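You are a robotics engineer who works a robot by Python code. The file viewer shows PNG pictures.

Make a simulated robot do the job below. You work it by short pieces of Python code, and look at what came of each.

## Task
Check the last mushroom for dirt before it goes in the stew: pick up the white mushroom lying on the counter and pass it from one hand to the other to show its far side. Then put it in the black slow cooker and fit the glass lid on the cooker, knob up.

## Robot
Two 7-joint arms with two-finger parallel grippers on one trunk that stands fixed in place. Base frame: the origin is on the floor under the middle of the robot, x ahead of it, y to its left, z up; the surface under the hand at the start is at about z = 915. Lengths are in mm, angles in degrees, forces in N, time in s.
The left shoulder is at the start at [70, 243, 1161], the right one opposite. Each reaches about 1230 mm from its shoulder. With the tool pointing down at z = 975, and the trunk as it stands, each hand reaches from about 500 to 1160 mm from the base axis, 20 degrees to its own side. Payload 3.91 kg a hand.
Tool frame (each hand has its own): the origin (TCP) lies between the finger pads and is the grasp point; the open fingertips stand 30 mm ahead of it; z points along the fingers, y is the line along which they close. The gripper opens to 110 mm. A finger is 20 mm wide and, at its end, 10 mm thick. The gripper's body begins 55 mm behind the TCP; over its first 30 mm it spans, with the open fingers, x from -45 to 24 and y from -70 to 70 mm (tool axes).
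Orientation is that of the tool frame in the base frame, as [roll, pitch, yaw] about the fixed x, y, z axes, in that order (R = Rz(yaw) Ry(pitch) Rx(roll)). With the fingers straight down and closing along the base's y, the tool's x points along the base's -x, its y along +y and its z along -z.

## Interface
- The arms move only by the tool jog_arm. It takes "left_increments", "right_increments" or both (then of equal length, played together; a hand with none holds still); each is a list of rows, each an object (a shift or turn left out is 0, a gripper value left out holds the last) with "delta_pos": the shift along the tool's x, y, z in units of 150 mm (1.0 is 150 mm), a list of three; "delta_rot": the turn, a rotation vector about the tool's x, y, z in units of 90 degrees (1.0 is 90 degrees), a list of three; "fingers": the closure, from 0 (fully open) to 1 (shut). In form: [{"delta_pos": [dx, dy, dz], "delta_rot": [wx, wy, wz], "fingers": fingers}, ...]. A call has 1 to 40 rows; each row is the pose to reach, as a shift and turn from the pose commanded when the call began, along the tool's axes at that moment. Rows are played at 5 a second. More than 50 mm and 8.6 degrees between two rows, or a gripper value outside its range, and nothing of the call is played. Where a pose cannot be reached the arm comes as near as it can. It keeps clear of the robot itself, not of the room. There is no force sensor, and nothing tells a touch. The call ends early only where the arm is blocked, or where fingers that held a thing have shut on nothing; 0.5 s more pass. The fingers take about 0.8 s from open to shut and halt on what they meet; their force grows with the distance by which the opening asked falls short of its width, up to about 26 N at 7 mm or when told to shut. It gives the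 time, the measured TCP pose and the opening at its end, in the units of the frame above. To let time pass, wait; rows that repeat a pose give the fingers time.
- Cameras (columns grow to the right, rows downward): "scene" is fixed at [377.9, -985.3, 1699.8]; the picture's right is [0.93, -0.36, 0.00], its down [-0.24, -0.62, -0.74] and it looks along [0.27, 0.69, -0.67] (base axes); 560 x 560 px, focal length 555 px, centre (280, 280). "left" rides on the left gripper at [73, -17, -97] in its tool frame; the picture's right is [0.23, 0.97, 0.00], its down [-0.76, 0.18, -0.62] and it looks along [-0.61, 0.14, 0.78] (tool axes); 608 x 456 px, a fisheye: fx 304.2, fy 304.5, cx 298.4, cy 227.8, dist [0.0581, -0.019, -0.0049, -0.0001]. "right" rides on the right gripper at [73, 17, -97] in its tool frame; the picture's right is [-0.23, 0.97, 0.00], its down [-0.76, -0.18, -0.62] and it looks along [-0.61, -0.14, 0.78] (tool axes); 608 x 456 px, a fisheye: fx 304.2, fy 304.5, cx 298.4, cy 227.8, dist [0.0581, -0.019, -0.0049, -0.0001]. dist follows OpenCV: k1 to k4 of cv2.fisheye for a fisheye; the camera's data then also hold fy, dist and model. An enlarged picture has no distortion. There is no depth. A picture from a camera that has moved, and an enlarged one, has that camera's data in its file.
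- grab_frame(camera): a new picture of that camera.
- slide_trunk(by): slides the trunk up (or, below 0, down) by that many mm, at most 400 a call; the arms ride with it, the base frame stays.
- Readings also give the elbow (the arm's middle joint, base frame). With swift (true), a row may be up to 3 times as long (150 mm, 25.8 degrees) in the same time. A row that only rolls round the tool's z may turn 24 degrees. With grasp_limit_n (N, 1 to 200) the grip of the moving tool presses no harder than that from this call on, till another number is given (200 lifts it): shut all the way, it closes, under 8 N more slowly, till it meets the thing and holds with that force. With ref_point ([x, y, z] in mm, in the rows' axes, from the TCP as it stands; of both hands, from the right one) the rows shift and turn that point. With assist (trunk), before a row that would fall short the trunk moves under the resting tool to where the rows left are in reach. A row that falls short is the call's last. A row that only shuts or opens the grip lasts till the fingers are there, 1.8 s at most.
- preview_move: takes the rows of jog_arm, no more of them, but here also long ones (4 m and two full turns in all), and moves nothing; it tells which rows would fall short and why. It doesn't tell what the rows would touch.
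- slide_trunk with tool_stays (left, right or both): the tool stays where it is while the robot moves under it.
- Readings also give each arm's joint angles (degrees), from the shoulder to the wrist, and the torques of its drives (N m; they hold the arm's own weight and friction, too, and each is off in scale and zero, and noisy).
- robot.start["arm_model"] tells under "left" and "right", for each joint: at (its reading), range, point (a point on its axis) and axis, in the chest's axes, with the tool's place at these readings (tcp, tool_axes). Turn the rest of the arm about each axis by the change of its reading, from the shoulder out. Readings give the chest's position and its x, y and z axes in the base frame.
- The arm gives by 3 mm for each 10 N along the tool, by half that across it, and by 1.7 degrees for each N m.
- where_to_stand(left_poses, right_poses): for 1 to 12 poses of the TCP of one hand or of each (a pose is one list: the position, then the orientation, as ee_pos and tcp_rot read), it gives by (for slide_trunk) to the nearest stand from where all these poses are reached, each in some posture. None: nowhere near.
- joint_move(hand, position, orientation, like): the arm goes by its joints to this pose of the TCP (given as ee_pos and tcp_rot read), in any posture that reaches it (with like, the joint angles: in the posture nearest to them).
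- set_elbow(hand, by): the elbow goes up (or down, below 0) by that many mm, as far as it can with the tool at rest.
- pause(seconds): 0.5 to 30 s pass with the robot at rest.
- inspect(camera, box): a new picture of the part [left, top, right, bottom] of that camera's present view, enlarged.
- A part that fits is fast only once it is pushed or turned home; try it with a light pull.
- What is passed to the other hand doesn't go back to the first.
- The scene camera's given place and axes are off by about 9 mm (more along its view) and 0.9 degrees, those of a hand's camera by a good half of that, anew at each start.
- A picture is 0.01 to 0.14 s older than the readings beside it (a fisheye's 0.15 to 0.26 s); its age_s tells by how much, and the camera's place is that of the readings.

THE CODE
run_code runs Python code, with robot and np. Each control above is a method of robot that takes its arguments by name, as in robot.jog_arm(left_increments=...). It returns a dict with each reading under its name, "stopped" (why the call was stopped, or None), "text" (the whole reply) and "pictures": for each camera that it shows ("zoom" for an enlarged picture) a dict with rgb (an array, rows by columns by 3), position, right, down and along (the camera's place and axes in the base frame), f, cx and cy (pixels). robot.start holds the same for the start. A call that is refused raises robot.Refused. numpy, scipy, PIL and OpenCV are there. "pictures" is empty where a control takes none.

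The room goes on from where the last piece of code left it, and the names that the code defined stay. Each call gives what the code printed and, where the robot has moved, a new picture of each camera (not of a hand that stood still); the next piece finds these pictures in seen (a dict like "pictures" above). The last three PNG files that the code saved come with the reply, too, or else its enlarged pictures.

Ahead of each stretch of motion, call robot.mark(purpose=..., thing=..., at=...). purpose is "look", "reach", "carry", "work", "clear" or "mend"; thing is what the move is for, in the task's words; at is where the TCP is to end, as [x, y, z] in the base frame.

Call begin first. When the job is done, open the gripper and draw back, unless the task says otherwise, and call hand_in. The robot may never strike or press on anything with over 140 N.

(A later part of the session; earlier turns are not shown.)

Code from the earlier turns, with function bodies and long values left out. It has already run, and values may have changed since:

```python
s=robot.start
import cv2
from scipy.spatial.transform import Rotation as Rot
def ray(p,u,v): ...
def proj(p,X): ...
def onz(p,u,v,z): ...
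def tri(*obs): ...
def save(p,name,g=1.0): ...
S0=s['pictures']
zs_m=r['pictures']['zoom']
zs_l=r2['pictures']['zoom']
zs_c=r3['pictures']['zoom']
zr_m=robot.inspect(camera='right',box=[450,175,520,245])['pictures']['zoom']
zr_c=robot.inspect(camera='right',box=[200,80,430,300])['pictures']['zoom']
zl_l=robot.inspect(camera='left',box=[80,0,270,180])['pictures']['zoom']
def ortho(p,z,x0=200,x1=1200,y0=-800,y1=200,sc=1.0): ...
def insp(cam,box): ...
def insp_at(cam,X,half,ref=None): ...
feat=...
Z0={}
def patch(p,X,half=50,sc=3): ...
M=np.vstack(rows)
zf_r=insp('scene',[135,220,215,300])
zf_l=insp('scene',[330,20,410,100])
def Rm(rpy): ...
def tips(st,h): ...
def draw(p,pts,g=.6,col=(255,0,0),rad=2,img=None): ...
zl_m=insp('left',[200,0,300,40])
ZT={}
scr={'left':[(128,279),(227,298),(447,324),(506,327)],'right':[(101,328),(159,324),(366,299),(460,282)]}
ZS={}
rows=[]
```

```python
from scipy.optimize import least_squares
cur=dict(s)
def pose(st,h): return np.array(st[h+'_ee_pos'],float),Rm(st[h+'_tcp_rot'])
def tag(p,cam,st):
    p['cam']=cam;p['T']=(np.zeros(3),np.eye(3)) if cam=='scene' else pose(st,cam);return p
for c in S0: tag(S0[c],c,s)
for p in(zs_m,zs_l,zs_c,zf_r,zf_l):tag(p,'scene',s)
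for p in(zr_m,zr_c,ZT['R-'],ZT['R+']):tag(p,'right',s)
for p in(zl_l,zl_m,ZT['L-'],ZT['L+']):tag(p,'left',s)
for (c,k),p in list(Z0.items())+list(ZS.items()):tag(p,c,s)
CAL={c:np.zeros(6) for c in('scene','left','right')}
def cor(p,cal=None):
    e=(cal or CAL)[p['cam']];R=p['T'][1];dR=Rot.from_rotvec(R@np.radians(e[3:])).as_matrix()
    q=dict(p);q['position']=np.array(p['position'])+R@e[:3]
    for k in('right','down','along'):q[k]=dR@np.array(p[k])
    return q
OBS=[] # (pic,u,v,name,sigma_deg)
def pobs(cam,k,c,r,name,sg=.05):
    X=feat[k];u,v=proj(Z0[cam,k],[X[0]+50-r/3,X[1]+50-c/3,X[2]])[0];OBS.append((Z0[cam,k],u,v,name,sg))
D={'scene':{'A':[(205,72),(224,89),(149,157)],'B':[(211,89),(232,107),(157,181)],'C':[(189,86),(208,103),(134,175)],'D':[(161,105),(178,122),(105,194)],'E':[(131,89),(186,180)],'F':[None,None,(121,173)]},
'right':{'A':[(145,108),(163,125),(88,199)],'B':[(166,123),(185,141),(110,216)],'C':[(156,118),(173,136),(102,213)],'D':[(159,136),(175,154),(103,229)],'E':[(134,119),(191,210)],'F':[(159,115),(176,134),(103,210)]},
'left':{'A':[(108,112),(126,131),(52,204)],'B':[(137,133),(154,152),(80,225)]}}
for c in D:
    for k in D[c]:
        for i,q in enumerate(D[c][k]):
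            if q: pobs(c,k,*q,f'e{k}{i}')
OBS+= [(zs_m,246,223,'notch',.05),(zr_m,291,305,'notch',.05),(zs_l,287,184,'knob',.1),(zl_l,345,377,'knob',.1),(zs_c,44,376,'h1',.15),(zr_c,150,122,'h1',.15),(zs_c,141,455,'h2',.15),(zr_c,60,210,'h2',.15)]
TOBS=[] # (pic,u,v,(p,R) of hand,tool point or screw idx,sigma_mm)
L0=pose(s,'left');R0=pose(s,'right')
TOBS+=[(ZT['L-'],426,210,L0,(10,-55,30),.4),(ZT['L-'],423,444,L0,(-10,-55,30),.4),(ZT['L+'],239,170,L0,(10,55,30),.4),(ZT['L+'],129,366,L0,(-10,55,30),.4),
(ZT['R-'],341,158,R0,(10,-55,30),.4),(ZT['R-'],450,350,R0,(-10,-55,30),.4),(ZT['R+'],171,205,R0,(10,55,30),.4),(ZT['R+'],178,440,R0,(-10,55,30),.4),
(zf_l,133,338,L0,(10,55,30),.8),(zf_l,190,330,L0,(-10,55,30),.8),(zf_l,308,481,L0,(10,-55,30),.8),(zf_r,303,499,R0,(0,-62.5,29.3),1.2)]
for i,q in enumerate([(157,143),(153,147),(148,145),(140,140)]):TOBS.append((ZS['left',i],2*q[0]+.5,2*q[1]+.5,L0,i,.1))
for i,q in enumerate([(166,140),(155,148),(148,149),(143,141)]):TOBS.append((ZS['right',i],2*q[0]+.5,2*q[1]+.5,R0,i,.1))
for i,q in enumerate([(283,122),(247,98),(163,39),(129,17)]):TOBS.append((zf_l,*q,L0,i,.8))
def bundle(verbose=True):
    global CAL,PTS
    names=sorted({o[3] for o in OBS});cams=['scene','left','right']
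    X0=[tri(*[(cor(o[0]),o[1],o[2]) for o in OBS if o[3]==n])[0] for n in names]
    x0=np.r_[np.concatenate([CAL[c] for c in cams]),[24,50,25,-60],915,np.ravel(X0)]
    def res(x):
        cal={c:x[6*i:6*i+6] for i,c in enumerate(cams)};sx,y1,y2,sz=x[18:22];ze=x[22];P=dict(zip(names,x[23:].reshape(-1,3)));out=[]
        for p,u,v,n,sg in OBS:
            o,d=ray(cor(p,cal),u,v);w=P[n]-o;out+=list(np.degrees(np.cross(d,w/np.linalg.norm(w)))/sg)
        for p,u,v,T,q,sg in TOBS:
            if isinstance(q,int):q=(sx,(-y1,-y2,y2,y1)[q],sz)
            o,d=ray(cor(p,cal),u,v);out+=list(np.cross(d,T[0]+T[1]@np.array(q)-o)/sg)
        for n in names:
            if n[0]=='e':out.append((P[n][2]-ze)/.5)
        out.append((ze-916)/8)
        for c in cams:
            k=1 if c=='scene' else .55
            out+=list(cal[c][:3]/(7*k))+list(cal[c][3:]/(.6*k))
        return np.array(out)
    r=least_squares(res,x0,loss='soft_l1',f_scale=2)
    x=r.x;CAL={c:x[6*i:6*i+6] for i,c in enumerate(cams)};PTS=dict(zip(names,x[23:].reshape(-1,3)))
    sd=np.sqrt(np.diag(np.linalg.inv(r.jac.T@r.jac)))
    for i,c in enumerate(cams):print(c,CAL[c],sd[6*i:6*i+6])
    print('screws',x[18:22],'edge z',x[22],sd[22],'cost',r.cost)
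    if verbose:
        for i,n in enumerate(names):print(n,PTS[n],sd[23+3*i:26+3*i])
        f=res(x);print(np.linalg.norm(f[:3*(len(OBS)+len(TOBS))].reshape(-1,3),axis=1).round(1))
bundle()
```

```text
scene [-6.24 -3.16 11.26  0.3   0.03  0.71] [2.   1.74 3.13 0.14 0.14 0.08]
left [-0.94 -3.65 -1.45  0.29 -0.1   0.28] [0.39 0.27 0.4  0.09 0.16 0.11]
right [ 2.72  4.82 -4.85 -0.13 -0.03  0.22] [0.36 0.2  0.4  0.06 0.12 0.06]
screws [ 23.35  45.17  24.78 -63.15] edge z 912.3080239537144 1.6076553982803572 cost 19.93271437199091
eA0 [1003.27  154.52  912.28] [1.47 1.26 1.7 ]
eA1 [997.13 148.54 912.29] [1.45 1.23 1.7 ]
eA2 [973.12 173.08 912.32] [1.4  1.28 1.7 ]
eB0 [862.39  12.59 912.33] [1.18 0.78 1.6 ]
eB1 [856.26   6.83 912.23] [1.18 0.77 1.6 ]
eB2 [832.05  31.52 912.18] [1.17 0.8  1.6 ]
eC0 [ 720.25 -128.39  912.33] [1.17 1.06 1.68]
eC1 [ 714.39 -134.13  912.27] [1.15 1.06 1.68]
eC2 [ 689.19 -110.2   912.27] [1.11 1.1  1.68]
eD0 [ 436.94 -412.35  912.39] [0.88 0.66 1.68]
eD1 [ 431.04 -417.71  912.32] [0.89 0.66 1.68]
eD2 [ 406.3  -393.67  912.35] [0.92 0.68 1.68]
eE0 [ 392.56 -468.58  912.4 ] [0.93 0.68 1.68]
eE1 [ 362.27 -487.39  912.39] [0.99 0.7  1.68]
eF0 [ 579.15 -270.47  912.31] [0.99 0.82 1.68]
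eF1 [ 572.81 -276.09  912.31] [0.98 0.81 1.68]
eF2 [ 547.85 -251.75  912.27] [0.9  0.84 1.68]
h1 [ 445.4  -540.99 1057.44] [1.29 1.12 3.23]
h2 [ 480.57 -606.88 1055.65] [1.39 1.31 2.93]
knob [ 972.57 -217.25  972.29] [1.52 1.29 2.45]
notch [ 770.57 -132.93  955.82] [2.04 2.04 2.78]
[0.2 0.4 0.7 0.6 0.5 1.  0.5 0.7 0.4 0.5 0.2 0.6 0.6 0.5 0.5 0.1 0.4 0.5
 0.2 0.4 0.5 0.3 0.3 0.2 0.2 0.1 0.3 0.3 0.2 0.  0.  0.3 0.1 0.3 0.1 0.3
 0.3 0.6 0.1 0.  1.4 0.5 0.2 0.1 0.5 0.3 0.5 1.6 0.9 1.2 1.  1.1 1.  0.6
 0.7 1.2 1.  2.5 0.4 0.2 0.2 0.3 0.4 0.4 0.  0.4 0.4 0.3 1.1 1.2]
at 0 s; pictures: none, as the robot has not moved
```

```python
def T2(*obs): return tri(*[(cor(p),u,v) for p,u,v in obs])
Xm,_=T2((zs_m,259,263),(zr_m,262,291));print('mush',Xm,_,'width',151/zs_m['f']*(Xm-zs_m['position'])@zs_m['along'])
print('spot',T2((zs_m,232,240),(zr_m,281,283)))
print('stem foot',onz(cor(zs_m),268,337,911))
rs=[(64,235),(68,200),(80,170),(100,142),(130,112),(165,87),(210,62),(260,46),(310,41),(360,45),(405,59),(450,84),(485,115),(505,150),(512,190),(508,230),(495,260),(470,295),(440,325),(400,355),(355,377),(300,390),(250,392),(200,386),(150,364),(110,333),(80,295),(67,262)]
rr=[(80,340),(86,300),(100,268),(125,238),(160,212),(200,192),(245,181),(290,179),(335,187),(380,205),(420,230),(455,262),(485,300),(505,340),(516,380),(516,420),(505,455),(90,395),(110,432),(140,465),(180,495),(220,519)]
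rs_in=[(90,235),(97,195),(120,155),(160,115),(210,85),(260,69),(310,64),(360,70),(410,88),(450,112),(478,150),(487,195),(480,235),(455,280),(420,315),(380,342),(330,362),(270,370),(215,363),(165,345),(125,315),(98,275)]
rr_in=[(106,350),(115,305),(140,265),(180,232),(225,211),(275,205),(325,211),(370,228),(420,260),(460,300),(485,350),(492,400),(480,445),(450,485),(115,395),(140,435),(180,472),(230,502),(280,522)]
def se(par,t):
    cx,cy,a,b,th,n=par;c,s_=np.cos(t),np.sin(t);r=(np.abs(c/a)**n+np.abs(s_/b)**n)**(-1/n)
    th=np.radians(th);return np.c_[cx+r*np.cos(t+th),cy+r*np.sin(t+th)]
def seres(par,P):
    d=P[:,:2]-par[:2];t=np.arctan2(d[:,1],d[:,0])-np.radians(par[4])
    return np.linalg.norm(d,axis=1)-np.linalg.norm(se(par,t)-par[:2],axis=1)
def fitse(views,x0):
    def res(x): return np.concatenate([seres(x[:6],np.array([onz(cor(p),u,v,x[6]) for u,v in q])) for p,q in views])
    r=least_squares(res,x0,loss='soft_l1');return r.x,np.std(r.fun)
RO=fitse([(zs_c,rs),(zr_c,rr)],[620,-480,150,120,30,2,1090]);RI=fitse([(zs_c,rs_in),(zr_c,rr_in)],[620,-480,140,100,30,2,1090]);print('rim outer',RO,'inner',RI)
ls=[(51,275),(57,230),(80,190),(115,152),(160,124),(210,110),(260,107),(310,112),(360,126),(410,152),(455,190),(485,240),(494,285),(487,330),(460,375),(420,408),(370,429),(310,438),(250,434)]
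ll=[(141,220),(148,170),(170,128),(205,97),(250,81),(300,84),(350,102),(400,133),(450,178),(495,235),(530,295),(553,355),(563,420),(556,475),(535,515),(500,540),(150,275),(175,340),(215,405),(265,462),(320,507)]
LO=fitse([(zs_l,ls),(zl_l,ll)],[972,-217,150,120,30,2,920]);print('lid',LO)
print('knob dia',78/zs_l['f']*(PTS['knob']-zs_l['position'])@zs_l['along'])
zs_k=tag(insp('scene',[398,232,440,274]),'scene',s)
t=np.linspace(0,2*np.pi,90)
def ring(x): return np.c_[se(x[:6],t),np.full(len(t),x[6])]
save(np.hstack([cv2.resize(draw(cor(zs_c),np.r_[ring(RO[0]),ring(RI[0])],.45,rad=1),(608,608)),draw(cor(zr_c),np.r_[ring(RO[0]),ring(RI[0])],.5,rad=1)]),'a.png')
save(np.hstack([cv2.resize(draw(cor(zs_l),ring(LO[0]),.6,rad=1),(608,608)),draw(cor(zl_l),ring(LO[0]),.6,rad=1)]),'b.png')
save(draw(cor(zs_k),[[972.5,-217.2,z] for z in range(930,981,10)],.5),'c.png')
```

```text
mush [ 776.02 -132.84  938.89] [0.6776220188076638, 0.6776220188074897] width 46.89433589199734
spot (array([ 765.39, -133.99,  950.71]), [0.46175632689088686, 0.46175632689087287])
stem foot [ 777.97 -137.82  911.  ]
rim outer (array([ 618.4 , -492.48,  147.16,  121.99,   28.21,    2.15, 1092.17]), np.float64(0.9982224417509988)) inner (array([ 618.09, -492.65,  130.62,  108.76,   27.12,    2.11, 1087.69]), np.float64(1.0402470081603177))
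lid (array([ 974.57, -219.5 ,  147.1 ,  122.04,   46.63,    2.07,  920.62]), np.float64(0.9984494397461247))
knob dia 42.886561720295354
at 0 s; pictures: a.png, b.png, c.png
```

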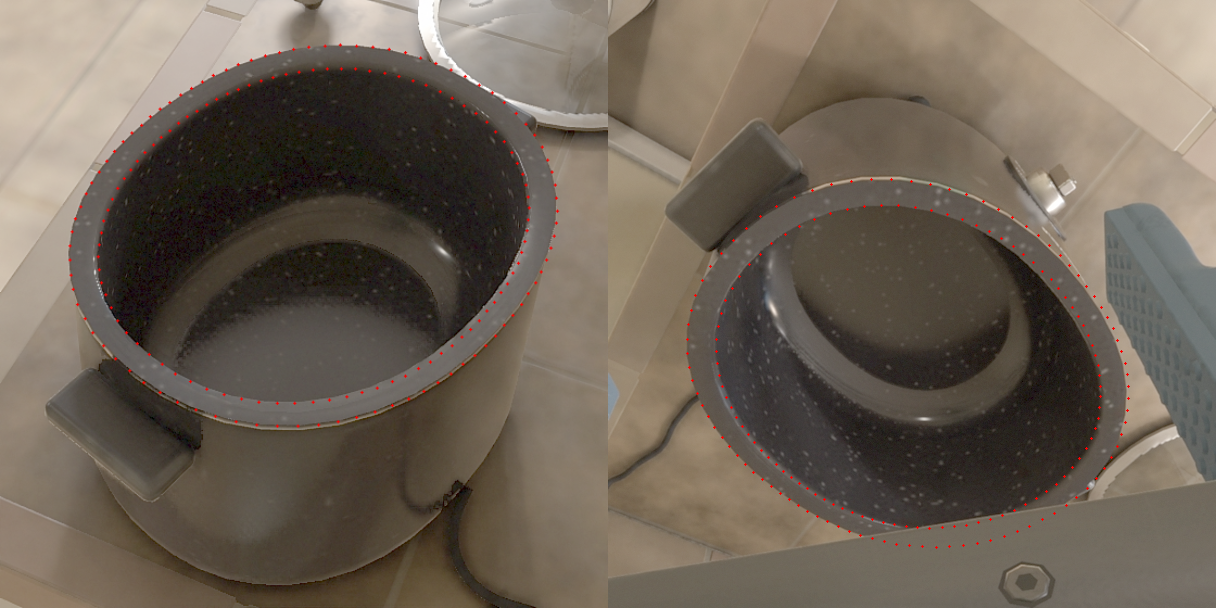

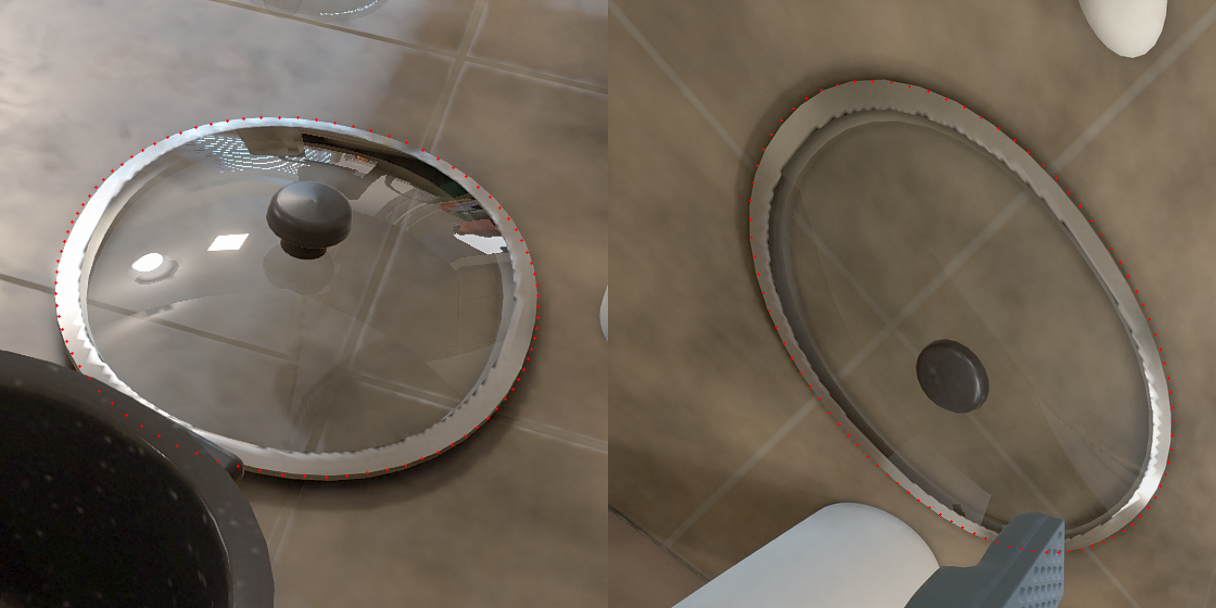

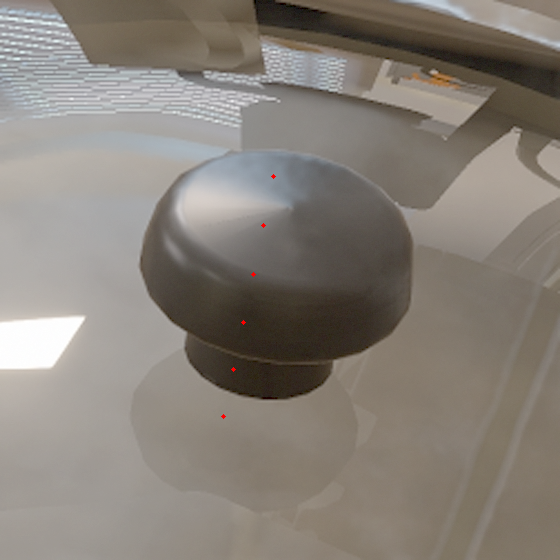

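```python
from scipy.spatial.transform import Slerp
from scipy.interpolate import BSpline
AM=s['arm_model']
def fk(h,q,st=None):
    st=st or cur;m=AM[h];R=np.eye(3);t=np.zeros(3);pts=[]
    for i in range(7):
        a=np.array(m['axis'][i]);a=a/np.linalg.norm(a);p=np.array(m['point'][i]);pts.append(R@p+t)
        Ri=Rot.from_rotvec(a*np.radians(q[i]-m['at'][i])).as_matrix();t=t+R@(p-Ri@p);R=R@Ri
    C=np.array(st['chest axes']).T;c=np.array(st['chest position'])
    return c+C@(R@np.array(m['tcp'])+t),C@R@np.array(m['tool_axes']).T,np.array([c+C@p for p in pts])
print(fk('left',s['left_joint angles'])[:2],fk('right',s['right_joint angles'])[0])
```

```text
(array([ 907.73,  -10.2 , 1312.88]), array([[-1.  , -0.  ,  0.01],
       [-0.  ,  1.  , -0.  ],
       [-0.01, -0.  , -1.  ]])) [ 411.4  -479.18 1350.69]
at 0 s; pictures: none, as the robot has not moved
```

```python
def frame(z,x):
    z=np.array(z,float);z/=np.linalg.norm(z);x=np.array(x,float);x=x-z*(x@z);x/=np.linalg.norm(x);return np.c_[x,np.cross(z,x),z]
def az(a,e=0): a,e=np.radians([a,e]);return np.array([np.cos(a)*np.cos(e),np.sin(a)*np.cos(e),np.sin(e)])
def down(a): return frame([0,0,-1],az(a))
def ik(h,q,p,R,st=None):
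    q=np.array(q,float);rg=np.array(AM[h]['range'])
    for it in range(30):
        p0,R0_,_=fk(h,q,st);e=np.r_[p-p0,300*Rot.from_matrix(R@R0_.T).as_rotvec()]
        if np.linalg.norm(e)<.2:break
        J=np.zeros((6,7))
        for i in range(7):
            d=q.copy();d[i]+=.1;p1,R1,_=fk(h,d,st);J[:,i]=np.r_[p1-p0,300*Rot.from_matrix(R1@R0_.T).as_rotvec()]/.1
        q=np.clip(q+J.T@np.linalg.solve(J@J.T+.05*np.eye(6),e),rg[:,0],rg[:,1])
    return q,np.linalg.norm(e)
def sim(h,wps,st=None,q=None):
    st=st or cur;q=np.array(st[h+'_joint angles'] if q is None else q);p0,R0_,_=fk(h,q,st)
    for name,p,R in wps:
        p=np.array(p,float);sl=Slerp([0,1],Rot.from_matrix([R0_,R]));Q=[];E=0
        for u in np.linspace(0,1,16)[1:]:
            q,e=ik(h,q,p0+u*(p-p0),sl(u).as_matrix(),st);Q.append(q);E=max(E,e)
        rg=np.array(AM[h]['range']);mg=np.minimum(np.array(Q)-rg[:,0],rg[:,1]-np.array(Q)).min(0)
        print(h,name,q.round(0),'elbow',fk(h,q,st)[2][3].round(0),'minmargin',mg.min().round(0),mg.argmin()+1,'err',round(E,1),'turn',np.degrees(Rot.from_matrix(R@R0_.T).magnitude()).round(0));p0,R0_=p,R
    return q
H=np.array([730,-170,1200.])
for a,tl in((265,15),(280,15)):
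    zl=az(a,-tl);zr=az(a+180,-tl)
    print('--A',a)
    sim('left',[('grasp',[776,-133,958],down(a)),('hand',H-20*zl,frame(zl,[0,0,1])),('prelid',[974,-219,1080],down(227)),('lid',[974,-219,982],down(227)),('cook',[618,-492,1200],down(208.5))])
    sim('right',[('hand',H-20*zr,frame(zr,az(a-90))),('over',[630,-486,1200],down(208)),('in',[630,-486,985],down(208))])
    print('--B',a)
    sim('left',[('grasp',[776,-133,958],down(a-90)),('hand',H-20*zl,frame(zl,az(a-90))),('prelid',[974,-219,1080],down(200)),('lid',[974,-219,982],down(200)),('cook',[618,-492,1200],down(181.5))])
    sim('right',[('hand',H-20*zr,frame(zr,[0,0,1])),('over',[630,-486,1200],down(110)),('in',[630,-486,985],down(110))])
```

```text
--A 265
left grasp [ 94.  14. -97.  88. -86.  84. -21.] elbow [ 603.  334. 1195.] minmargin 9.0 6 err 0.0 turn 85.0
left hand [ 76.  26. -62. 102. -64.  46. -32.] elbow [ 559.  453. 1059.] minmargin 33.0 6 err 0.0 turn 75.0
left prelid [ 97. -12. -91.  32. -84.  95. -89.] elbow [ 588.   97. 1226.] minmargin 11.0 2 err 0.1 turn 83.0
left lid [ 92. -10. -93.  35. -86.  89. -88.] elbow [ 595.  108. 1175.] minmargin 12.0 2 err 0.0 turn 0.0
left cook [107. -23. -82.  58. -77.  99. -68.] elbow [ 531.   -3. 1307.] minmargin 0.0 2 err 6.9 turn 18.0
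right hand [-66. 118.  74. 110. 164. -41.  17.] elbow [ 332. -705. 1268.] minmargin 0.0 1 err 43.2 turn 75.0
right over [ -42.  108.   59.  111.  108. -100.    8.] elbow [ 215. -748. 1294.] minmargin 0.0 1 err 0.0 turn 81.0
right in [-54. 104.  51. 117.  96. -82.  10.] elbow [ 215. -760. 1237.] minmargin 12.0 1 err 0.0 turn 0.0
--B 265
left grasp [  91.   14.  -93.   88.  -89.   87. -111.] elbow [ 603.  336. 1170.] minmargin 9.0 6 err 0.0 turn 5.0
left hand [  73.   25.  -58.  102.  -68.   48. -121.] elbow [ 558.  441. 1036.] minmargin 30.0 6 err 0.0 turn 75.0
left prelid [  97.  -12.  -92.   32.  -83.   94. -116.] elbow [ 588.   97. 1228.] minmargin 11.0 2 err 0.1 turn 78.0
left lid [  92.  -10.  -94.   35.  -85.   89. -115.] elbow [ 595.  108. 1178.] minmargin 12.0 2 err 0.0 turn 0.0
left cook [108. -23. -83.  58. -76.  98. -95.] elbow [ 529.   -3. 1312.] minmargin 0.0 2 err 5.5 turn 18.0
right hand [-66. 118.  74. 110. 164. -41. 107.] elbow [ 332. -705. 1267.] minmargin 0.0 1 err 43.2 turn 116.0
right over [-40. 108.  57. 111. 109. -99. 106.] elbow [ 213. -747. 1299.] minmargin 0.0 1 err 0.0 turn 78.0
right in [-53. 105.  49. 117.  96. -82. 108.] elbow [ 216. -759. 1242.] minmargin 13.0 1 err 0.0 turn 0.0
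--A 280
left grasp [ 95.  14. -98.  88. -85.  84.  -6.] elbow [ 603.  334. 1200.] minmargin 9.0 6 err 0.0 turn 100.0
left hand [ 81.  30. -69. 109. -86.  33.  -5.] elbow [ 551.  484. 1101.] minmargin 34.0 6 err 0.0 turn 75.0
left prelid [ 97. -12. -92.  32. -83.  94. -89.] elbow [ 588.   97. 1227.] minmargin 11.0 2 err 0.1 turn 90.0
left lid [ 92. -10. -94.  35. -85.  89. -88.] elbow [ 595.  108. 1177.] minmargin 12.0 2 err 0.0 turn 0.0
left cook [107. -23. -83.  58. -76.  98. -68.] elbow [ 530.   -3. 1310.] minmargin 0.0 2 err 5.9 turn 18.0
right hand [-66. 122.  77. 102. 164. -58.   9.] elbow [ 362. -684. 1282.] minmargin 0.0 1 err 84.5 turn 76.0
right over [ -43.  107.   61.  111.  108. -100.    9.] elbow [ 216. -749. 1290.] minmargin 0.0 1 err 40.5 turn 77.0
right in [-56. 104.  53. 117.  95. -83.  10.] elbow [ 215. -760. 1233.] minmargin 10.0 1 err 0.0 turn 0.0
--B 280
left grasp [ 91.  14. -93.  88. -88.  87. -96.] elbow [ 603.  336. 1173.] minmargin 9.0 6 err 0.0 turn 10.0
left hand [ 77.  29. -64. 109. -89.  37. -95.] elbow [ 552.  473. 1070.] minmargin 31.0 6 err 0.0 turn 75.0
left prelid [  97.  -12.  -91.   32.  -84.   95. -116.] elbow [ 588.   97. 1226.] minmargin 11.0 2 err 0.1 turn 76.0
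left lid [  92.  -10.  -93.   35.  -86.   89. -115.] elbow [ 595.  108. 1175.] minmargin 12.0 2 err 0.0 turn 0.0
left cook [107. -23. -82.  58. -77.  99. -95.] elbow [ 531.   -3. 1307.] minmargin 0.0 2 err 6.9 turn 18.0
right hand [-66. 122.  77. 102. 164. -58.  99.] elbow [ 362. -684. 1282.] minmargin 0.0 1 err 84.5 turn 106.0
right over [ -42.  108.   60.  111.  108. -100.  106.] elbow [ 215. -748. 1293.] minmargin 0.0 1 err 39.6 turn 76.0
right in [-55. 104.  52. 117.  95. -83. 108.] elbow [ 215. -760. 1236.] minmargin 11.0 1 err 0.0 turn 0.0
at 0 s; pictures: none, as the robot has not moved
```

```python
for H,a,tl,tr in(([760,-130,1130.],270,0,45),([760,-130,1130.],255,0,40),([760,-130,1130.],240,0,35),([740,-100,1100.],270,5,45)):
    H=np.array(H);zl=az(a,-tl);zr=az(a+180,-tr)
    print('--',H,a,tl,tr)
    sim('left',[('grasp',[776,-133,958],down(a-90)),('hand',H-20*zl,frame(zl,az(a-90)))])
    sim('right',[('pre',H-120*zr,frame(zr,[0,0,-1])),('hand',H-20*zr,frame(zr,[0,0,-1])),('over',[630,-486,1200],down(208)),('in',[630,-486,985],down(208)),('over',[630,-486,1150],down(208)),('lid',[974,-219,982],down(208)),('cook',[618,-492,1200],down(190))])
def rel(p0,R0_,p,R,f=None):
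    d={'delta_pos':(R0_.T@(np.array(p)-p0)/150).tolist(),'delta_rot':(np.degrees(Rot.from_matrix(R0_.T@R).as_rotvec())/90).tolist()}
    if f is not None:d['fingers']=float(np.clip(f,0,1))
    return d
H=np.array([760,-130,1130.]);a=260;zr=az(a+180,-42);zl=az(a,0)
print(robot.preview_move(right_increments=[rel(*R0,H-120*zr,frame(zr,[0,0,-1])),rel(*R0,H-20*zr,frame(zr,[0,0,-1]))],left_increments=[rel(*L0,[776,-133,958],down(a-90)),rel(*L0,H-20*zl,frame(zl,az(a-90)))]))
```

```text
-- [ 760. -130. 1130.] 270 0 45
left grasp [  91.   14.  -93.   88.  -89.   87. -106.] elbow [ 603.  336. 1171.] minmargin 9.0 6 err 0.0 turn 0.0
left hand [  59.   27.  -52.  102.  -62.   38. -135.] elbow [506. 460. 926.] minmargin 31.0 6 err 0.0 turn 90.0
right pre [-50. 129.  55. 100. 152. -59. -63.] elbow [ 358. -647. 1380.] minmargin 12.0 5 err 0.0 turn 98.0
right hand [-54. 133.  55. 104. 151. -49. -62.] elbow [ 402. -615. 1373.] minmargin 12.0 1 err 0.0 turn 0.0
right over [-10. 132.   9. 111. 128. -73.  -6.] elbow [ 171. -640. 1516.] minmargin 15.0 5 err 0.0 turn 75.0
right in [-26. 130.   5. 117. 116. -53.   1.] elbow [ 255. -656. 1459.] minmargin 15.0 2 err 0.0 turn 0.0
right over [-13. 131.   7. 113. 126. -68.  -4.] elbow [ 185. -647. 1504.] minmargin 16.0 2 err 0.1 turn 0.0
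right lid [-66. 147.  53.  70. 118. -72.   5.] elbow [ 508. -512. 1332.] minmargin 0.0 1 err 121.2 turn 0.0
right cook [-31. 109.  46. 112. 110. -97.  25.] elbow [ 193. -747. 1319.] minmargin 0.0 1 err 67.4 turn 18.0
-- [ 760. -130. 1130.] 255 0 40
left grasp [  91.   14.  -92.   88.  -89.   88. -121.] elbow [ 603.  337. 1167.] minmargin 9.0 6 err 0.0 turn 15.0
left hand [  60.   23.  -50.   94.  -48.   55. -148.] elbow [523. 427. 929.] minmargin 24.0 7 err 0.0 turn 90.0
right pre [-46. 123.  53. 110. 146. -44. -48.] elbow [ 316. -680. 1368.] minmargin 17.0 6 err 0.0 turn 88.0
right hand [-52. 130.  53. 110. 145. -34. -47.] elbow [ 378. -636. 1372.] minmargin 14.0 1 err 0.0 turn 0.0
right over [-10. 133.   8. 111. 129. -72.  -6.] elbow [ 171. -637. 1520.] minmargin 14.0 2 err 0.0 turn 68.0
right in [-26. 130.   4. 117. 116. -53.   1.] elbow [ 256. -653. 1463.] minmargin 15.0 2 err 0.0 turn 0.0
right over [-13. 132.   7. 113. 126. -68.  -5.] elbow [ 185. -643. 1508.] minmargin 15.0 2 err 0.1 turn 0.0
right lid [-66. 147.  53.  70. 118. -72.   5.] elbow [ 508. -512. 1332.] minmargin 0.0 1 err 121.2 turn 0.0
right cook [-31. 109.  46. 112. 110. -97.  25.] elbow [ 193. -747. 1319.] minmargin 0.0 1 err 67.4 turn 18.0
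-- [ 760. -130. 1130.] 240 0 35
left grasp [  90.   14.  -92.   88.  -90.   88. -136.] elbow [ 603.  337. 1164.] minmargin 9.0 6 err 0.0 turn 30.0
left hand [  64.   19.  -53.   85.  -38.   71. -156.] elbow [546. 394. 952.] minmargin 16.0 7 err 0.0 turn 90.0
right pre [-40. 120.  47. 119. 131. -28. -24.] elbow [ 279. -698. 1369.] minmargin 17.0 6 err 0.0 turn 79.0
right hand [-47. 130.  46. 116. 130. -18. -22.] elbow [ 358. -640. 1393.] minmargin 17.0 2 err 0.1 turn 0.0
right over [-11. 130.  11. 111. 126. -75.  -4.] elbow [ 171. -654. 1500.] minmargin 17.0 2 err 0.0 turn 63.0
right in [-26. 127.   7. 117. 113. -56.   2.] elbow [ 249. -671. 1442.] minmargin 18.0 2 err 0.0 turn 0.0
right over [-13. 129.   9. 113. 123. -70.  -3.] elbow [ 185. -661. 1487.] minmargin 18.0 2 err 0.1 turn 0.0
right lid [-66. 147.  53.  70. 118. -72.   5.] elbow [ 508. -512. 1332.] minmargin 0.0 1 err 121.2 turn 0.0
right cook [-31. 109.  46. 112. 110. -97.  25.] elbow [ 193. -747. 1319.] minmargin 0.0 1 err 67.4 turn 18.0
-- [ 740. -100. 1100.] 270 5 45
left grasp [  91.   14.  -93.   88.  -89.   87. -106.] elbow [ 603.  336. 1171.] minmargin 9.0 6 err 0.0 turn 0.0
left hand [  59.   32.  -55.  106.  -63.   39. -134.] elbow [489. 503. 938.] minmargin 31.0 6 err 0.0 turn 85.0
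right pre [-51. 129.  56. 105. 150. -54. -60.] elbow [ 365. -646. 1373.] minmargin 14.0 5 err 0.0 turn 98.0
right hand [-56. 134.  55. 107. 149. -44. -59.] elbow [ 413. -609. 1366.] minmargin 10.0 1 err 0.0 turn 0.0
right over [-10. 133.   8. 111. 129. -72.  -6.] elbow [ 171. -638. 1519.] minmargin 14.0 1 err 0.0 turn 75.0
right in [-26. 130.   4. 117. 116. -53.   1.] elbow [ 256. -654. 1463.] minmargin 15.0 2 err 0.0 turn 0.0
right over [-13. 132.   7. 113. 126. -68.  -5.] elbow [ 185. -644. 1508.] minmargin 15.0 2 err 0.1 turn 0.0
right lid [-66. 147.  53.  70. 118. -72.   5.] elbow [ 508. -512. 1332.] minmargin 0.0 1 err 121.2 turn 0.0
right cook [-31. 109.  46. 112. 110. -97.  25.] elbow [ 193. -747. 1319.] minmargin 0.0 1 err 67.4 turn 18.0
{'stopped': None, 'text': 'every row is in reach', 'every row is in reach': '', 'pictures': {}}
at 0 s; pictures: scene
```

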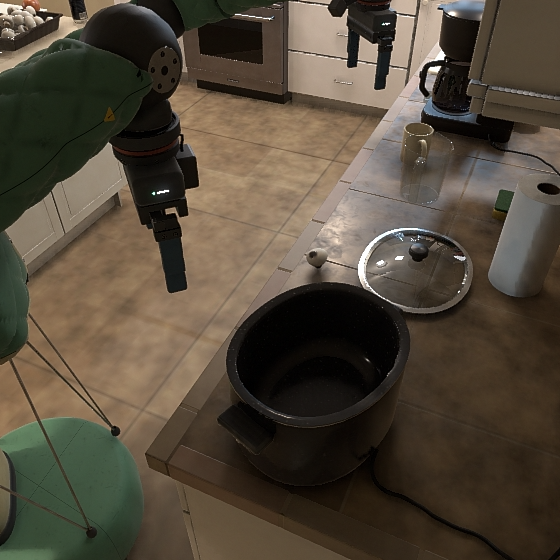

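```python
H=np.array([760,-130,1130.]);a=260;zr=az(a+180,-42);zl=az(a,0)
Rw=[(H-120*zr,frame(zr,[0,0,-1])),(H-20*zr,frame(zr,[0,0,-1])),([630,-486,1200],down(208)),([630,-486,985],down(208)),([630,-486,1160],down(208)),([974,-219,1100],down(208)),([974,-219,982],down(208)),([900,-280,1200],down(200)),([618,-492,1200],down(190))]
print(robot.preview_move(right_increments=[rel(*R0,*w) for w in Rw],left_increments=[rel(*L0,[750,250,1200],down(180))]*len(Rw))['text'])
Lw=[([776,-133,958],down(a-90)),(H-20*zl,frame(zl,az(a-90))),(H-120*zl,frame(zl,az(a-90))),([974,-219,1100],down(200)),([974,-219,982],down(200)),([900,-280,1200],down(195)),([618,-492,1200],down(181.5)),([618,-492,1150],down(181.5))]
print(robot.preview_move(left_increments=[rel(*L0,*w) for w in Lw],right_increments=[rel(*R0,[300,-600,1300],down(180))]*len(Lw))['text'])
```

```text
right hand would fall short: row 6, 7, 8 (row 6: joint 1, 2 at its end (1 is at the shoulder); short by 53.0 mm and 0.0 degrees; another posture of the arm reaches the last pose; with assist the robot looks for a place from which the rows are in reach)
left hand would fall short: row 7 (row 7: the arm would meet the robot's body; short by 15.0 mm and 1.0 degrees; another posture of the arm reaches the last pose; with assist the robot looks for a place from which the rows are in reach)
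at 0 s; pictures: scene
```

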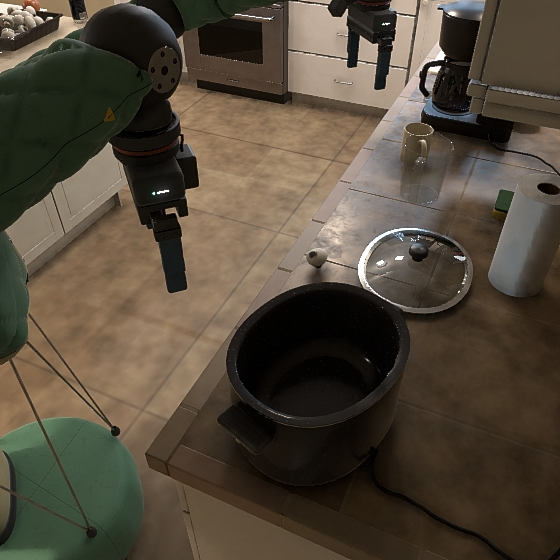

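```python
print('room corner',onz(cor(S0['right']),58,52,0),onz(cor(S0['right']),75,2,0),onz(cor(S0['right']),228,130,0))
H=np.array([750,-130,1130.]);a=255;zr=az(a+180,-38);zl=az(a,0)
RH=frame(zr,[0,0,-1]);Ppre=H-110*zr
for seed in([125,57,-118,110,150,-44,-48],[134,57,-127,110,146,-44,-48],[115,60,-108,110,155,-44,-48]):
    q,e=ik('right',seed,Ppre,RH);print(q.round(0),e)
    q0=np.array(s['right_joint angles'])
    for u in np.linspace(0,1,9):
        p,R,J=fk('right',q0+u*(q-q0));print('  ',p.round(0),R[:,2],J[3].round(0),J[5].round(0))
    sim('right',[('hand',H-20*zr,RH),('over',[630,-486,1200],down(208)),('in',[630,-486,985],down(208)),('over',[630,-486,1150],down(208)),('lid',[974,-219,982],down(208)),('cook',[618,-492,1200],down(190))],q=q)
```

```text
room corner [   37.67 -1670.61     0.  ] [ -150.48 -1456.04     0.  ] [ 774.99 -919.8     0.  ]
[ 129.   59. -122.  111.  143.  -43.  -45.] 0.0067942498326443905
   [ 411. -479. 1351.] [ 0.01 -0.   -1.  ] [  -8. -720. 1407.] [ 410. -479. 1541.]
   [ 433. -509. 1307.] [ 0.09  0.26 -0.96] [ -16. -752. 1327.] [ 416. -559. 1490.]
   [ 471. -510. 1265.] [ 0.15  0.48 -0.86] [   7. -773. 1254.] [ 444. -602. 1429.]
   [ 521. -483. 1233.] [ 0.17  0.65 -0.74] [  55. -783. 1200.] [ 490. -607. 1373.]
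   [ 575. -431. 1213.] [ 0.15  0.76 -0.63] [ 119. -783. 1171.] [ 546. -576. 1332.]
   [ 624. -365. 1203.] [ 0.13  0.82 -0.56] [ 188. -772. 1173.] [ 599. -521. 1309.]
   [ 664. -297. 1200.] [ 0.11  0.84 -0.53] [ 250. -752. 1205.] [ 642. -456. 1301.]
   [ 697. -242. 1198.] [ 0.13  0.82 -0.56] [ 296. -725. 1263.] [ 672. -397. 1304.]
   [ 728. -214. 1198.] [ 0.2   0.76 -0.62] [ 316. -692. 1338.] [ 689. -358. 1315.]
right hand [ 124.   52. -123.  112.  141.  -34.  -44.] elbow [ 373. -653. 1345.] minmargin 21.0 5 err 0.0 turn 0.0
right over [ 158.   65. -147.  111.  114.  -90.    4.] elbow [ 191. -726. 1377.] minmargin 0.0 3 err 0.2 turn 69.0
right in [ 140.   71. -147.  117.   99.  -76.    9.] elbow [ 219. -748. 1290.] minmargin 0.0 3 err 0.2 turn 0.0
right over [ 151.   69. -142.  113.  109.  -90.    7.] elbow [ 199. -741. 1332.] minmargin 0.0 3 err 0.1 turn 0.0
right lid [ 111.   24. -130.   68.  121.  -71.    3.] elbow [ 550. -440. 1319.] minmargin 6.0 3 err 0.0 turn 0.0
right cook [ 157.   68. -144.  112.  113.  -93.   23.] elbow [ 183. -737. 1354.] minmargin 3.0 3 err 0.0 turn 18.0
[ 133.   58. -127.  111.  146.  -42.  -48.] 0.0019594559752146483
   [ 411. -479. 1351.] [ 0.01 -0.   -1.  ] [  -8. -720. 1407.] [ 410. -479. 1541.]
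   [ 433. -509. 1306.] [ 0.08  0.27 -0.96] [ -16. -753. 1325.] [ 417. -561. 1488.]
   [ 472. -507. 1263.] [ 0.14  0.51 -0.85] [   8. -774. 1251.] [ 445. -603. 1425.]
   [ 522. -477. 1231.] [ 0.15  0.68 -0.72] [  59. -784. 1197.] [ 494. -605. 1368.]
   [ 576. -422. 1212.] [ 0.13  0.79 -0.6 ] [ 125. -782. 1170.] [ 551. -571. 1327.]
   [ 624. -353. 1203.] [ 0.1   0.84 -0.53] [ 195. -770. 1176.] [ 605. -513. 1305.]
   [ 664. -285. 1200.] [ 0.09  0.85 -0.52] [ 257. -749. 1214.] [ 647. -447. 1298.]
   [ 696. -233. 1197.] [ 0.12  0.83 -0.55] [ 299. -721. 1277.] [ 674. -390. 1302.]
   [ 728. -214. 1198.] [ 0.2   0.76 -0.62] [ 313. -686. 1357.] [ 689. -358. 1315.]
right hand [ 127.   51. -127.  112.  146.  -33.  -48.] elbow [ 371. -646. 1364.] minmargin 18.0 5 err 0.0 turn 0.0
right over [ 158.   65. -147.  111.  114.  -90.    4.] elbow [ 191. -726. 1377.] minmargin 0.0 3 err 0.2 turn 69.0
right in [ 140.   71. -147.  117.   99.  -76.    9.] elbow [ 219. -748. 1290.] minmargin 0.0 3 err 0.2 turn 0.0
right over [ 151.   69. -142.  113.  109.  -90.    7.] elbow [ 199. -741. 1332.] minmargin 0.0 3 err 0.1 turn 0.0
right lid [ 111.   24. -130.   68.  121.  -71.    3.] elbow [ 550. -440. 1319.] minmargin 6.0 3 err 0.0 turn 0.0
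right cook [ 157.   68. -144.  112.  113.  -93.   23.] elbow [ 183. -737. 1354.] minmargin 3.0 3 err 0.0 turn 18.0
[ 124.   61. -116.  111.  139.  -45.  -42.] 0.0698858985302397
   [ 411. -479. 1351.] [ 0.01 -0.   -1.  ] [  -8. -720. 1407.] [ 410. -479. 1541.]
   [ 433. -509. 1309.] [ 0.09  0.25 -0.96] [ -15. -751. 1330.] [ 416. -556. 1493.]
   [ 471. -513. 1268.] [ 0.15  0.46 -0.88] [   6. -772. 1259.] [ 442. -600. 1435.]
   [ 520. -489. 1235.] [ 0.18  0.62 -0.76] [  51. -783. 1204.] [ 486. -607. 1380.]
   [ 573. -442. 1214.] [ 0.18  0.73 -0.66] [ 112. -783. 1173.] [ 539. -581. 1339.]
   [ 623. -379. 1204.] [ 0.16  0.8  -0.58] [ 180. -774. 1170.] [ 593. -531. 1314.]
   [ 664. -312. 1200.] [ 0.14  0.82 -0.55] [ 243. -756. 1195.] [ 637. -467. 1305.]
   [ 698. -252. 1198.] [ 0.15  0.81 -0.57] [ 293. -730. 1245.] [ 669. -405. 1306.]
   [ 728. -214. 1198.] [ 0.2   0.76 -0.62] [ 321. -698. 1314.] [ 689. -358. 1315.]
right hand [ 120.   54. -117.  112.  136.  -36.  -40.] elbow [ 377. -661. 1321.] minmargin 26.0 5 err 0.0 turn 0.0
right over [ 158.   65. -147.  111.  114.  -90.    4.] elbow [ 191. -726. 1377.] minmargin 0.0 3 err 0.2 turn 69.0
right in [ 140.   71. -147.  117.   99.  -76.    9.] elbow [ 219. -748. 1290.] minmargin 0.0 3 err 0.2 turn 0.0
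right over [ 151.   69. -142.  113.  109.  -90.    7.] elbow [ 199. -741. 1332.] minmargin 0.0 3 err 0.1 turn 0.0
right lid [ 111.   24. -130.   68.  121.  -71.    3.] elbow [ 550. -440. 1319.] minmargin 6.0 3 err 0.0 turn 0.0
right cook [ 157.   68. -144.  112.  113.  -93.   23.] elbow [ 183. -737. 1354.] minmargin 3.0 3 err 0.0 turn 18.0
at 0 s; pictures: none, as the robot has not moved
```

```python
CMD={'left':pose(s,'left'),'right':pose(s,'right')};FIN={'left':0.,'right':0.}
def wf(w): return 1-w/110
def path(h,pts,R1,vmax=42,wmax=7.5,rot=(0,1),w=None,wr=(0,1),n=None,nmin=3):
    """smooth curve (clamped B-spline) from the commanded pose through control points pts"""
    p0,R0_=CMD[h];C=np.array([p0]+[np.array(p,float) for p in pts]);k=min(2,len(C)-1)
    kn=np.r_[np.zeros(k),np.linspace(0,1,len(C)-k+1),np.ones(k)];P=BSpline(kn,C,k)(np.linspace(0,1,401))
    L=np.r_[0,np.cumsum(np.linalg.norm(np.diff(P,axis=0),axis=1))];U=L/L[-1] if L[-1]>1e-6 else np.linspace(0,1,401)
    ang=np.degrees(Rot.from_matrix(R0_.T@R1).magnitude());x=np.clip((U-rot[0])/(rot[1]-rot[0]),0,1);A=x if rot==(0,1) else .5*x+.5*x*x*(3-2*x)
    cost=np.r_[0,np.cumsum(np.maximum(np.diff(L)/vmax,np.diff(A)*ang/wmax))]+np.linspace(0,1e-6,401)
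    n=n or max(nmin,int(np.ceil(cost[-1]/.75)));tt=np.arange(1,n+1)/n;a_=.25;v=1/(1-a_)
    e=np.where(tt<a_,v*tt**2/(2*a_),np.where(tt>1-a_,1-v*(1-tt)**2/(2*a_),v*(tt-a_/2)))*cost[-1]
    sl=Slerp([0,1],Rot.from_matrix([R0_,R1]));out=[]
    for c,t_ in zip(e,tt):
        f=None if w is None else FIN[h]+(wf(w)-FIN[h])*np.clip((t_-wr[0])/(wr[1]-wr[0]),0,1)
        out.append((np.array([np.interp(c,cost,P[:,i]) for i in range(3)]),sl(np.clip(np.interp(c,cost,A),0,1)).as_matrix(),f))
    return out
def rows(h,pl): return [rel(*CMD[h],*w) for w in pl]
def show(r,hs=('left','right')):
    print('t',r['time'],'stopped',r['stopped'],'chest',r['chest position'])
    for h in hs:print(h,r[h+'_ee_pos'],r[h+'_tcp_rot'],'w',r[h+'_width'],'q',r[h+'_joint angles'],'elbow',r[h+'_elbow'],'tau',r[h+'_joint torques'])
def go(left=None,right=None,**kw):
    global cur
    pl={h:p for h,p in(('left',left),('right',right)) if p}
    r=robot.jog_arm(**{h+'_increments':rows(h,p) for h,p in pl.items()},**kw);cur=r
    for h,p in pl.items():
        CMD[h]=pose(r,h) if r['stopped'] else (np.array(p[-1][0]),p[-1][1])
        if p[-1][2] is not None:FIN[h]=p[-1][2]
    show(r,pl.keys())
    if r['stopped']:print(r['text'])
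    return r
def prev(left=None,right=None):
    return robot.preview_move(**{h+'_increments':rows(h,p) for h,p in(('left',left),('right',right)) if p})['text']
def grab(cam): return tag(robot.grab_frame(camera=cam)['pictures'][cam],cam,cur)
def zoom(cam,X,half):
    p=cor(grab(cam));return tag(insp_at(cam,X,half,p),cam,cur)
pl=path('left',[[780,-130,1130],[776,-133,1035]],down(165),w=80)
t_=prev(left=pl);print(len(pl),t_)
if t_.startswith('every'):
    robot.mark(purpose='reach',thing='white mushroom',at=[776,-133,958])
    go(left=pl)
    zl_m2=zoom('left',Xm,55);P1=grab('left');save(draw(cor(zl_m2),[Xm,PTS['notch'],[776,-133,911]],.7),'a.png')
```

```text
11 every row is in reach
t 3.4 stopped None chest [8.3, -5.1, 1160.8]
left [774.5, -134.1, 1037.7] [-179.8, -0.1, 165.1] w 80.0 q [99.5, 14.6, -94.5, 89.4, -80.9, 87.6, -120.6] elbow [595.3, 344.2, 1242.5] tau [45.39, -7.84, 12.67, -2.4, 0.17, 1.22, 0.46]
at 3 s; pictures: scene, left, a.png
```

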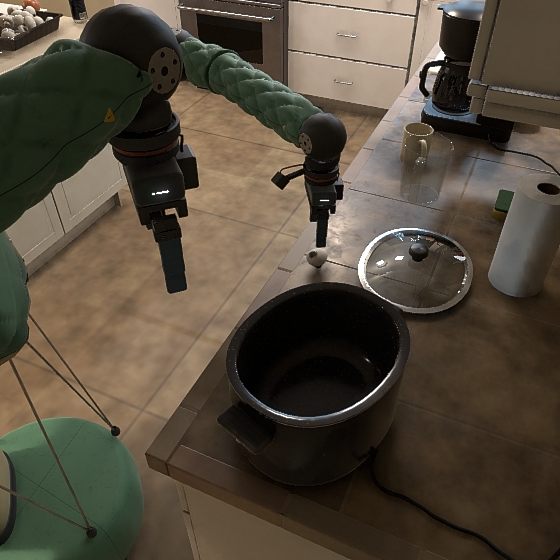

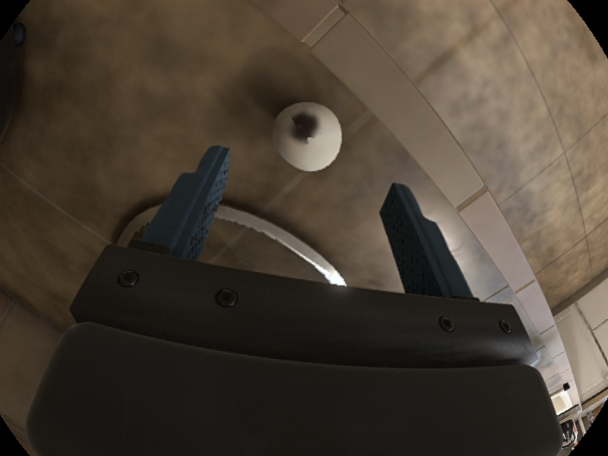

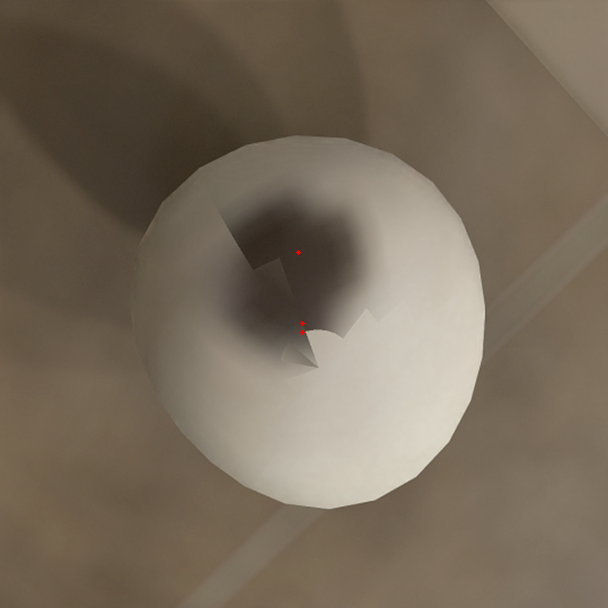

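```python
sil=[(zl_m2,[(131,290),(140,240),(165,197),(205,165),(250,143),(300,135),(345,138),(395,154),(435,182),(463,218),(479,262),(485,320),(472,398),(452,440),(417,476),(375,500),(328,508),(280,503),(240,485),(190,445),(155,390),(135,335)]),
(zs_m,[(184,260),(190,235),(205,216),(232,203),(265,198),(298,202),(320,216),(333,238),(334,260),(325,286),(305,310),(280,324),(250,328),(220,316),(195,292)]),
(zr_m,[(184,282),(195,257),(220,238),(250,226),(285,224),(315,233),(335,252),(341,280),(333,310),(315,335),(290,352),(262,358)])]
def fit_ell(sil,X0,prior=(23.5,23.5,18)):
    rays=[ray(cor(p),u,v) for p,q in sil for u,v in q]
    def res(x):
        A=np.diag(1/x[3:6])@Rot.from_rotvec(x[6:9]).as_matrix().T;o_=[]
        for o,d in rays:
            a=A@(o-x[:3]);b=A@d;b/=np.linalg.norm(b);o_.append((np.linalg.norm(np.cross(a,b))-1)*22)
        return np.r_[o_,(x[3:6]-prior)/6,x[6:9]/2]
    r=least_squares(res,np.r_[X0,prior,0,0,0]);return r.x,np.std(r.fun)
E=fit_ell(sil,Xm);print(E,Rot.from_rotvec(E[0][6:9]).as_matrix())
ZC=zoom('left',PTS['eC1'],45);ZB=zoom('left',PTS['eB1'],45)
save(np.hstack([draw(cor(ZC),[PTS['eC%d'%i] for i in range(3)]),draw(cor(ZB),[PTS['eB%d'%i] for i in range(3)])]),'a.png')
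zs2=zoom('scene',[776,-133,975],45);save(draw(cor(zs2),tips(cur,'left')),'b.png')
```

```text
(array([ 776.9 , -131.66,  938.11,   24.98,   23.24,   17.4 ,   -0.06,
         -0.07,    0.6 ]), np.float64(0.5067160190597335)) [[ 0.82 -0.56 -0.08]
 [ 0.57  0.82  0.03]
 [ 0.05 -0.08  1.  ]]
at 3 s; pictures: a.png, b.png
```

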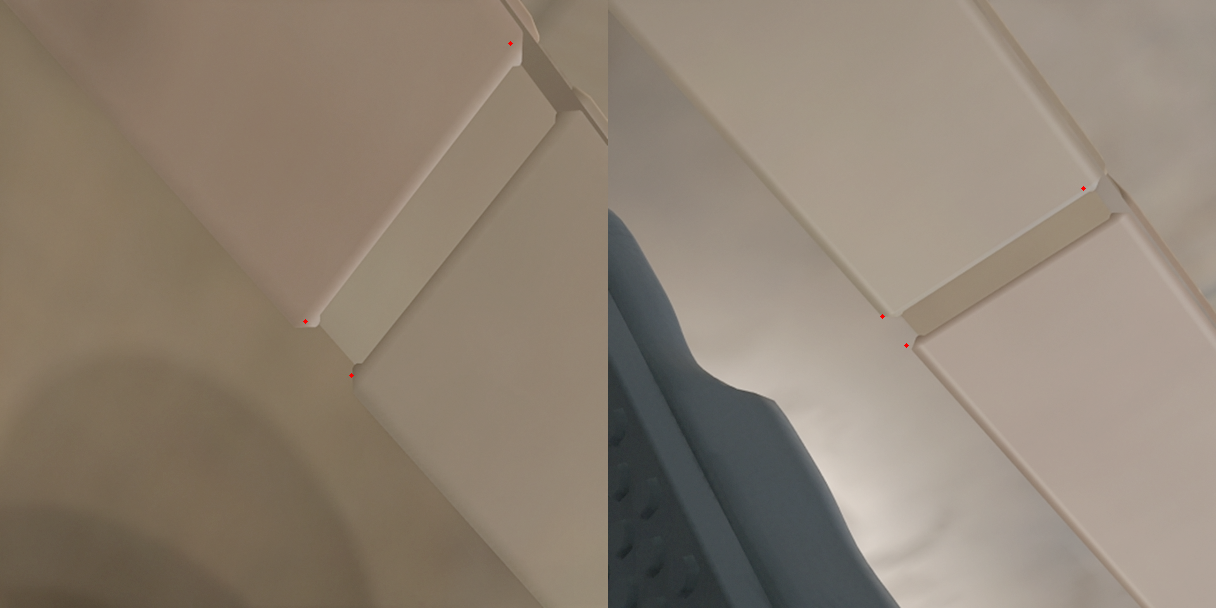

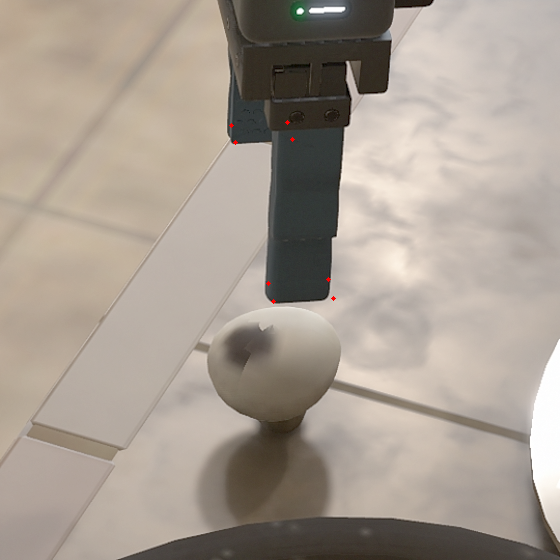

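```python
def sync(h): CMD[h]=pose(cur,h)
def hold(h,w,n=1): return [(CMD[h][0],CMD[h][1],wf(w))]*n
sync('left')
pl=path('left',[[777,-131.3,953.5]],down(165),vmax=25,w=72)
pl=pl+[(pl[-1][0],pl[-1][1],pl[-1][2]),(pl[-1][0],pl[-1][1],1.0)]
robot.mark(purpose='reach',thing='white mushroom',at=[777,-131,953])
go(left=pl,grasp_limit_n=8)
zs3=zoom('scene',[776,-133,950],45);save(zs3,'b.png',.7)
```

```text
t 6.8 stopped None chest [8.5, -4.4, 1161.7]
left [776.8, -129.6, 953.7] [179.9, -0.1, 164.5] w 45.9 q [95.1, 14.5, -97.9, 89.7, -85.4, 83.2, -120.9] elbow [601.4, 344.2, 1202.7] tau [45.11, -6.49, 11.52, -2.03, -0.11, 1.09, 0.4]
at 7 s; pictures: scene, left, b.png
```

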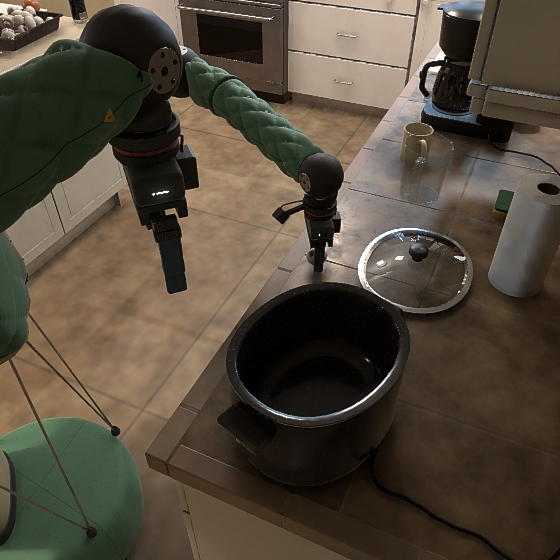

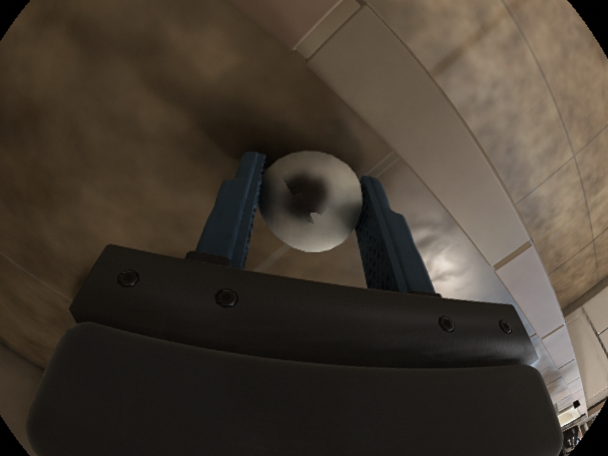

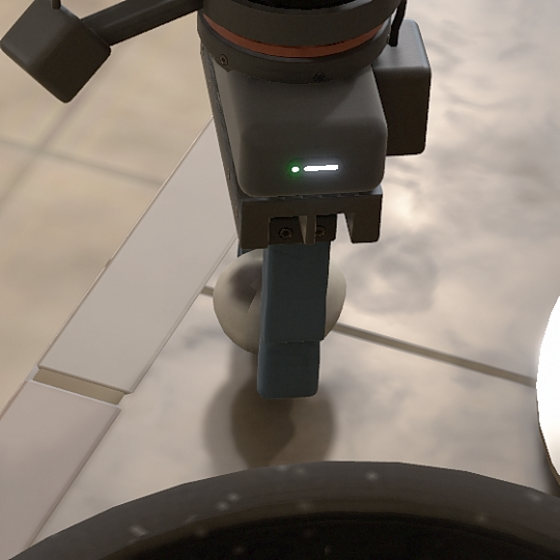

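```python
pL,RL=pose(cur,'left');mL=RL.T@(E[0][:3]-pL);mL[1]=0;print(mL)
H=np.array([750,-130,1130.]);a=255;zl=az(a,3);RLh=frame(zl,az(a-90));PLh=H-RLh@mL
pl=path('left',[[777,-131,1040],PLh],RLh,rot=(.08,1))
t_=prev(left=pl);print(len(pl),t_)
if t_.startswith('every'):
    robot.mark(purpose='carry',thing='white mushroom',at=PLh.round().tolist())
    go(left=pl)
    zs4=zoom('scene',H,40);zl4=zoom('left',H,80);zr4=zoom('right',H,40)
    save(np.hstack([cv2.resize(draw(cor(z),[H],.65),(500,500)) for z in(zs4,zl4,zr4)]),'a.png')
```

```text
[-0.68  0.   15.59]
17 every row is in reach
t 10.5 stopped None chest [8.6, -2.3, 1161.0]
left [754.3, -113.5, 1129.5] [-87.2, 0.3, 164.8] w 45.9 q [60.9, 25.1, -53.1, 97.0, -43.0, 50.6, -151.3] elbow [521.7, 448.4, 936.1] tau [40.85, -6.84, 9.81, 8.09, 0.75, 0.62, 0.58]
at 11 s; pictures: scene, left, a.png
```

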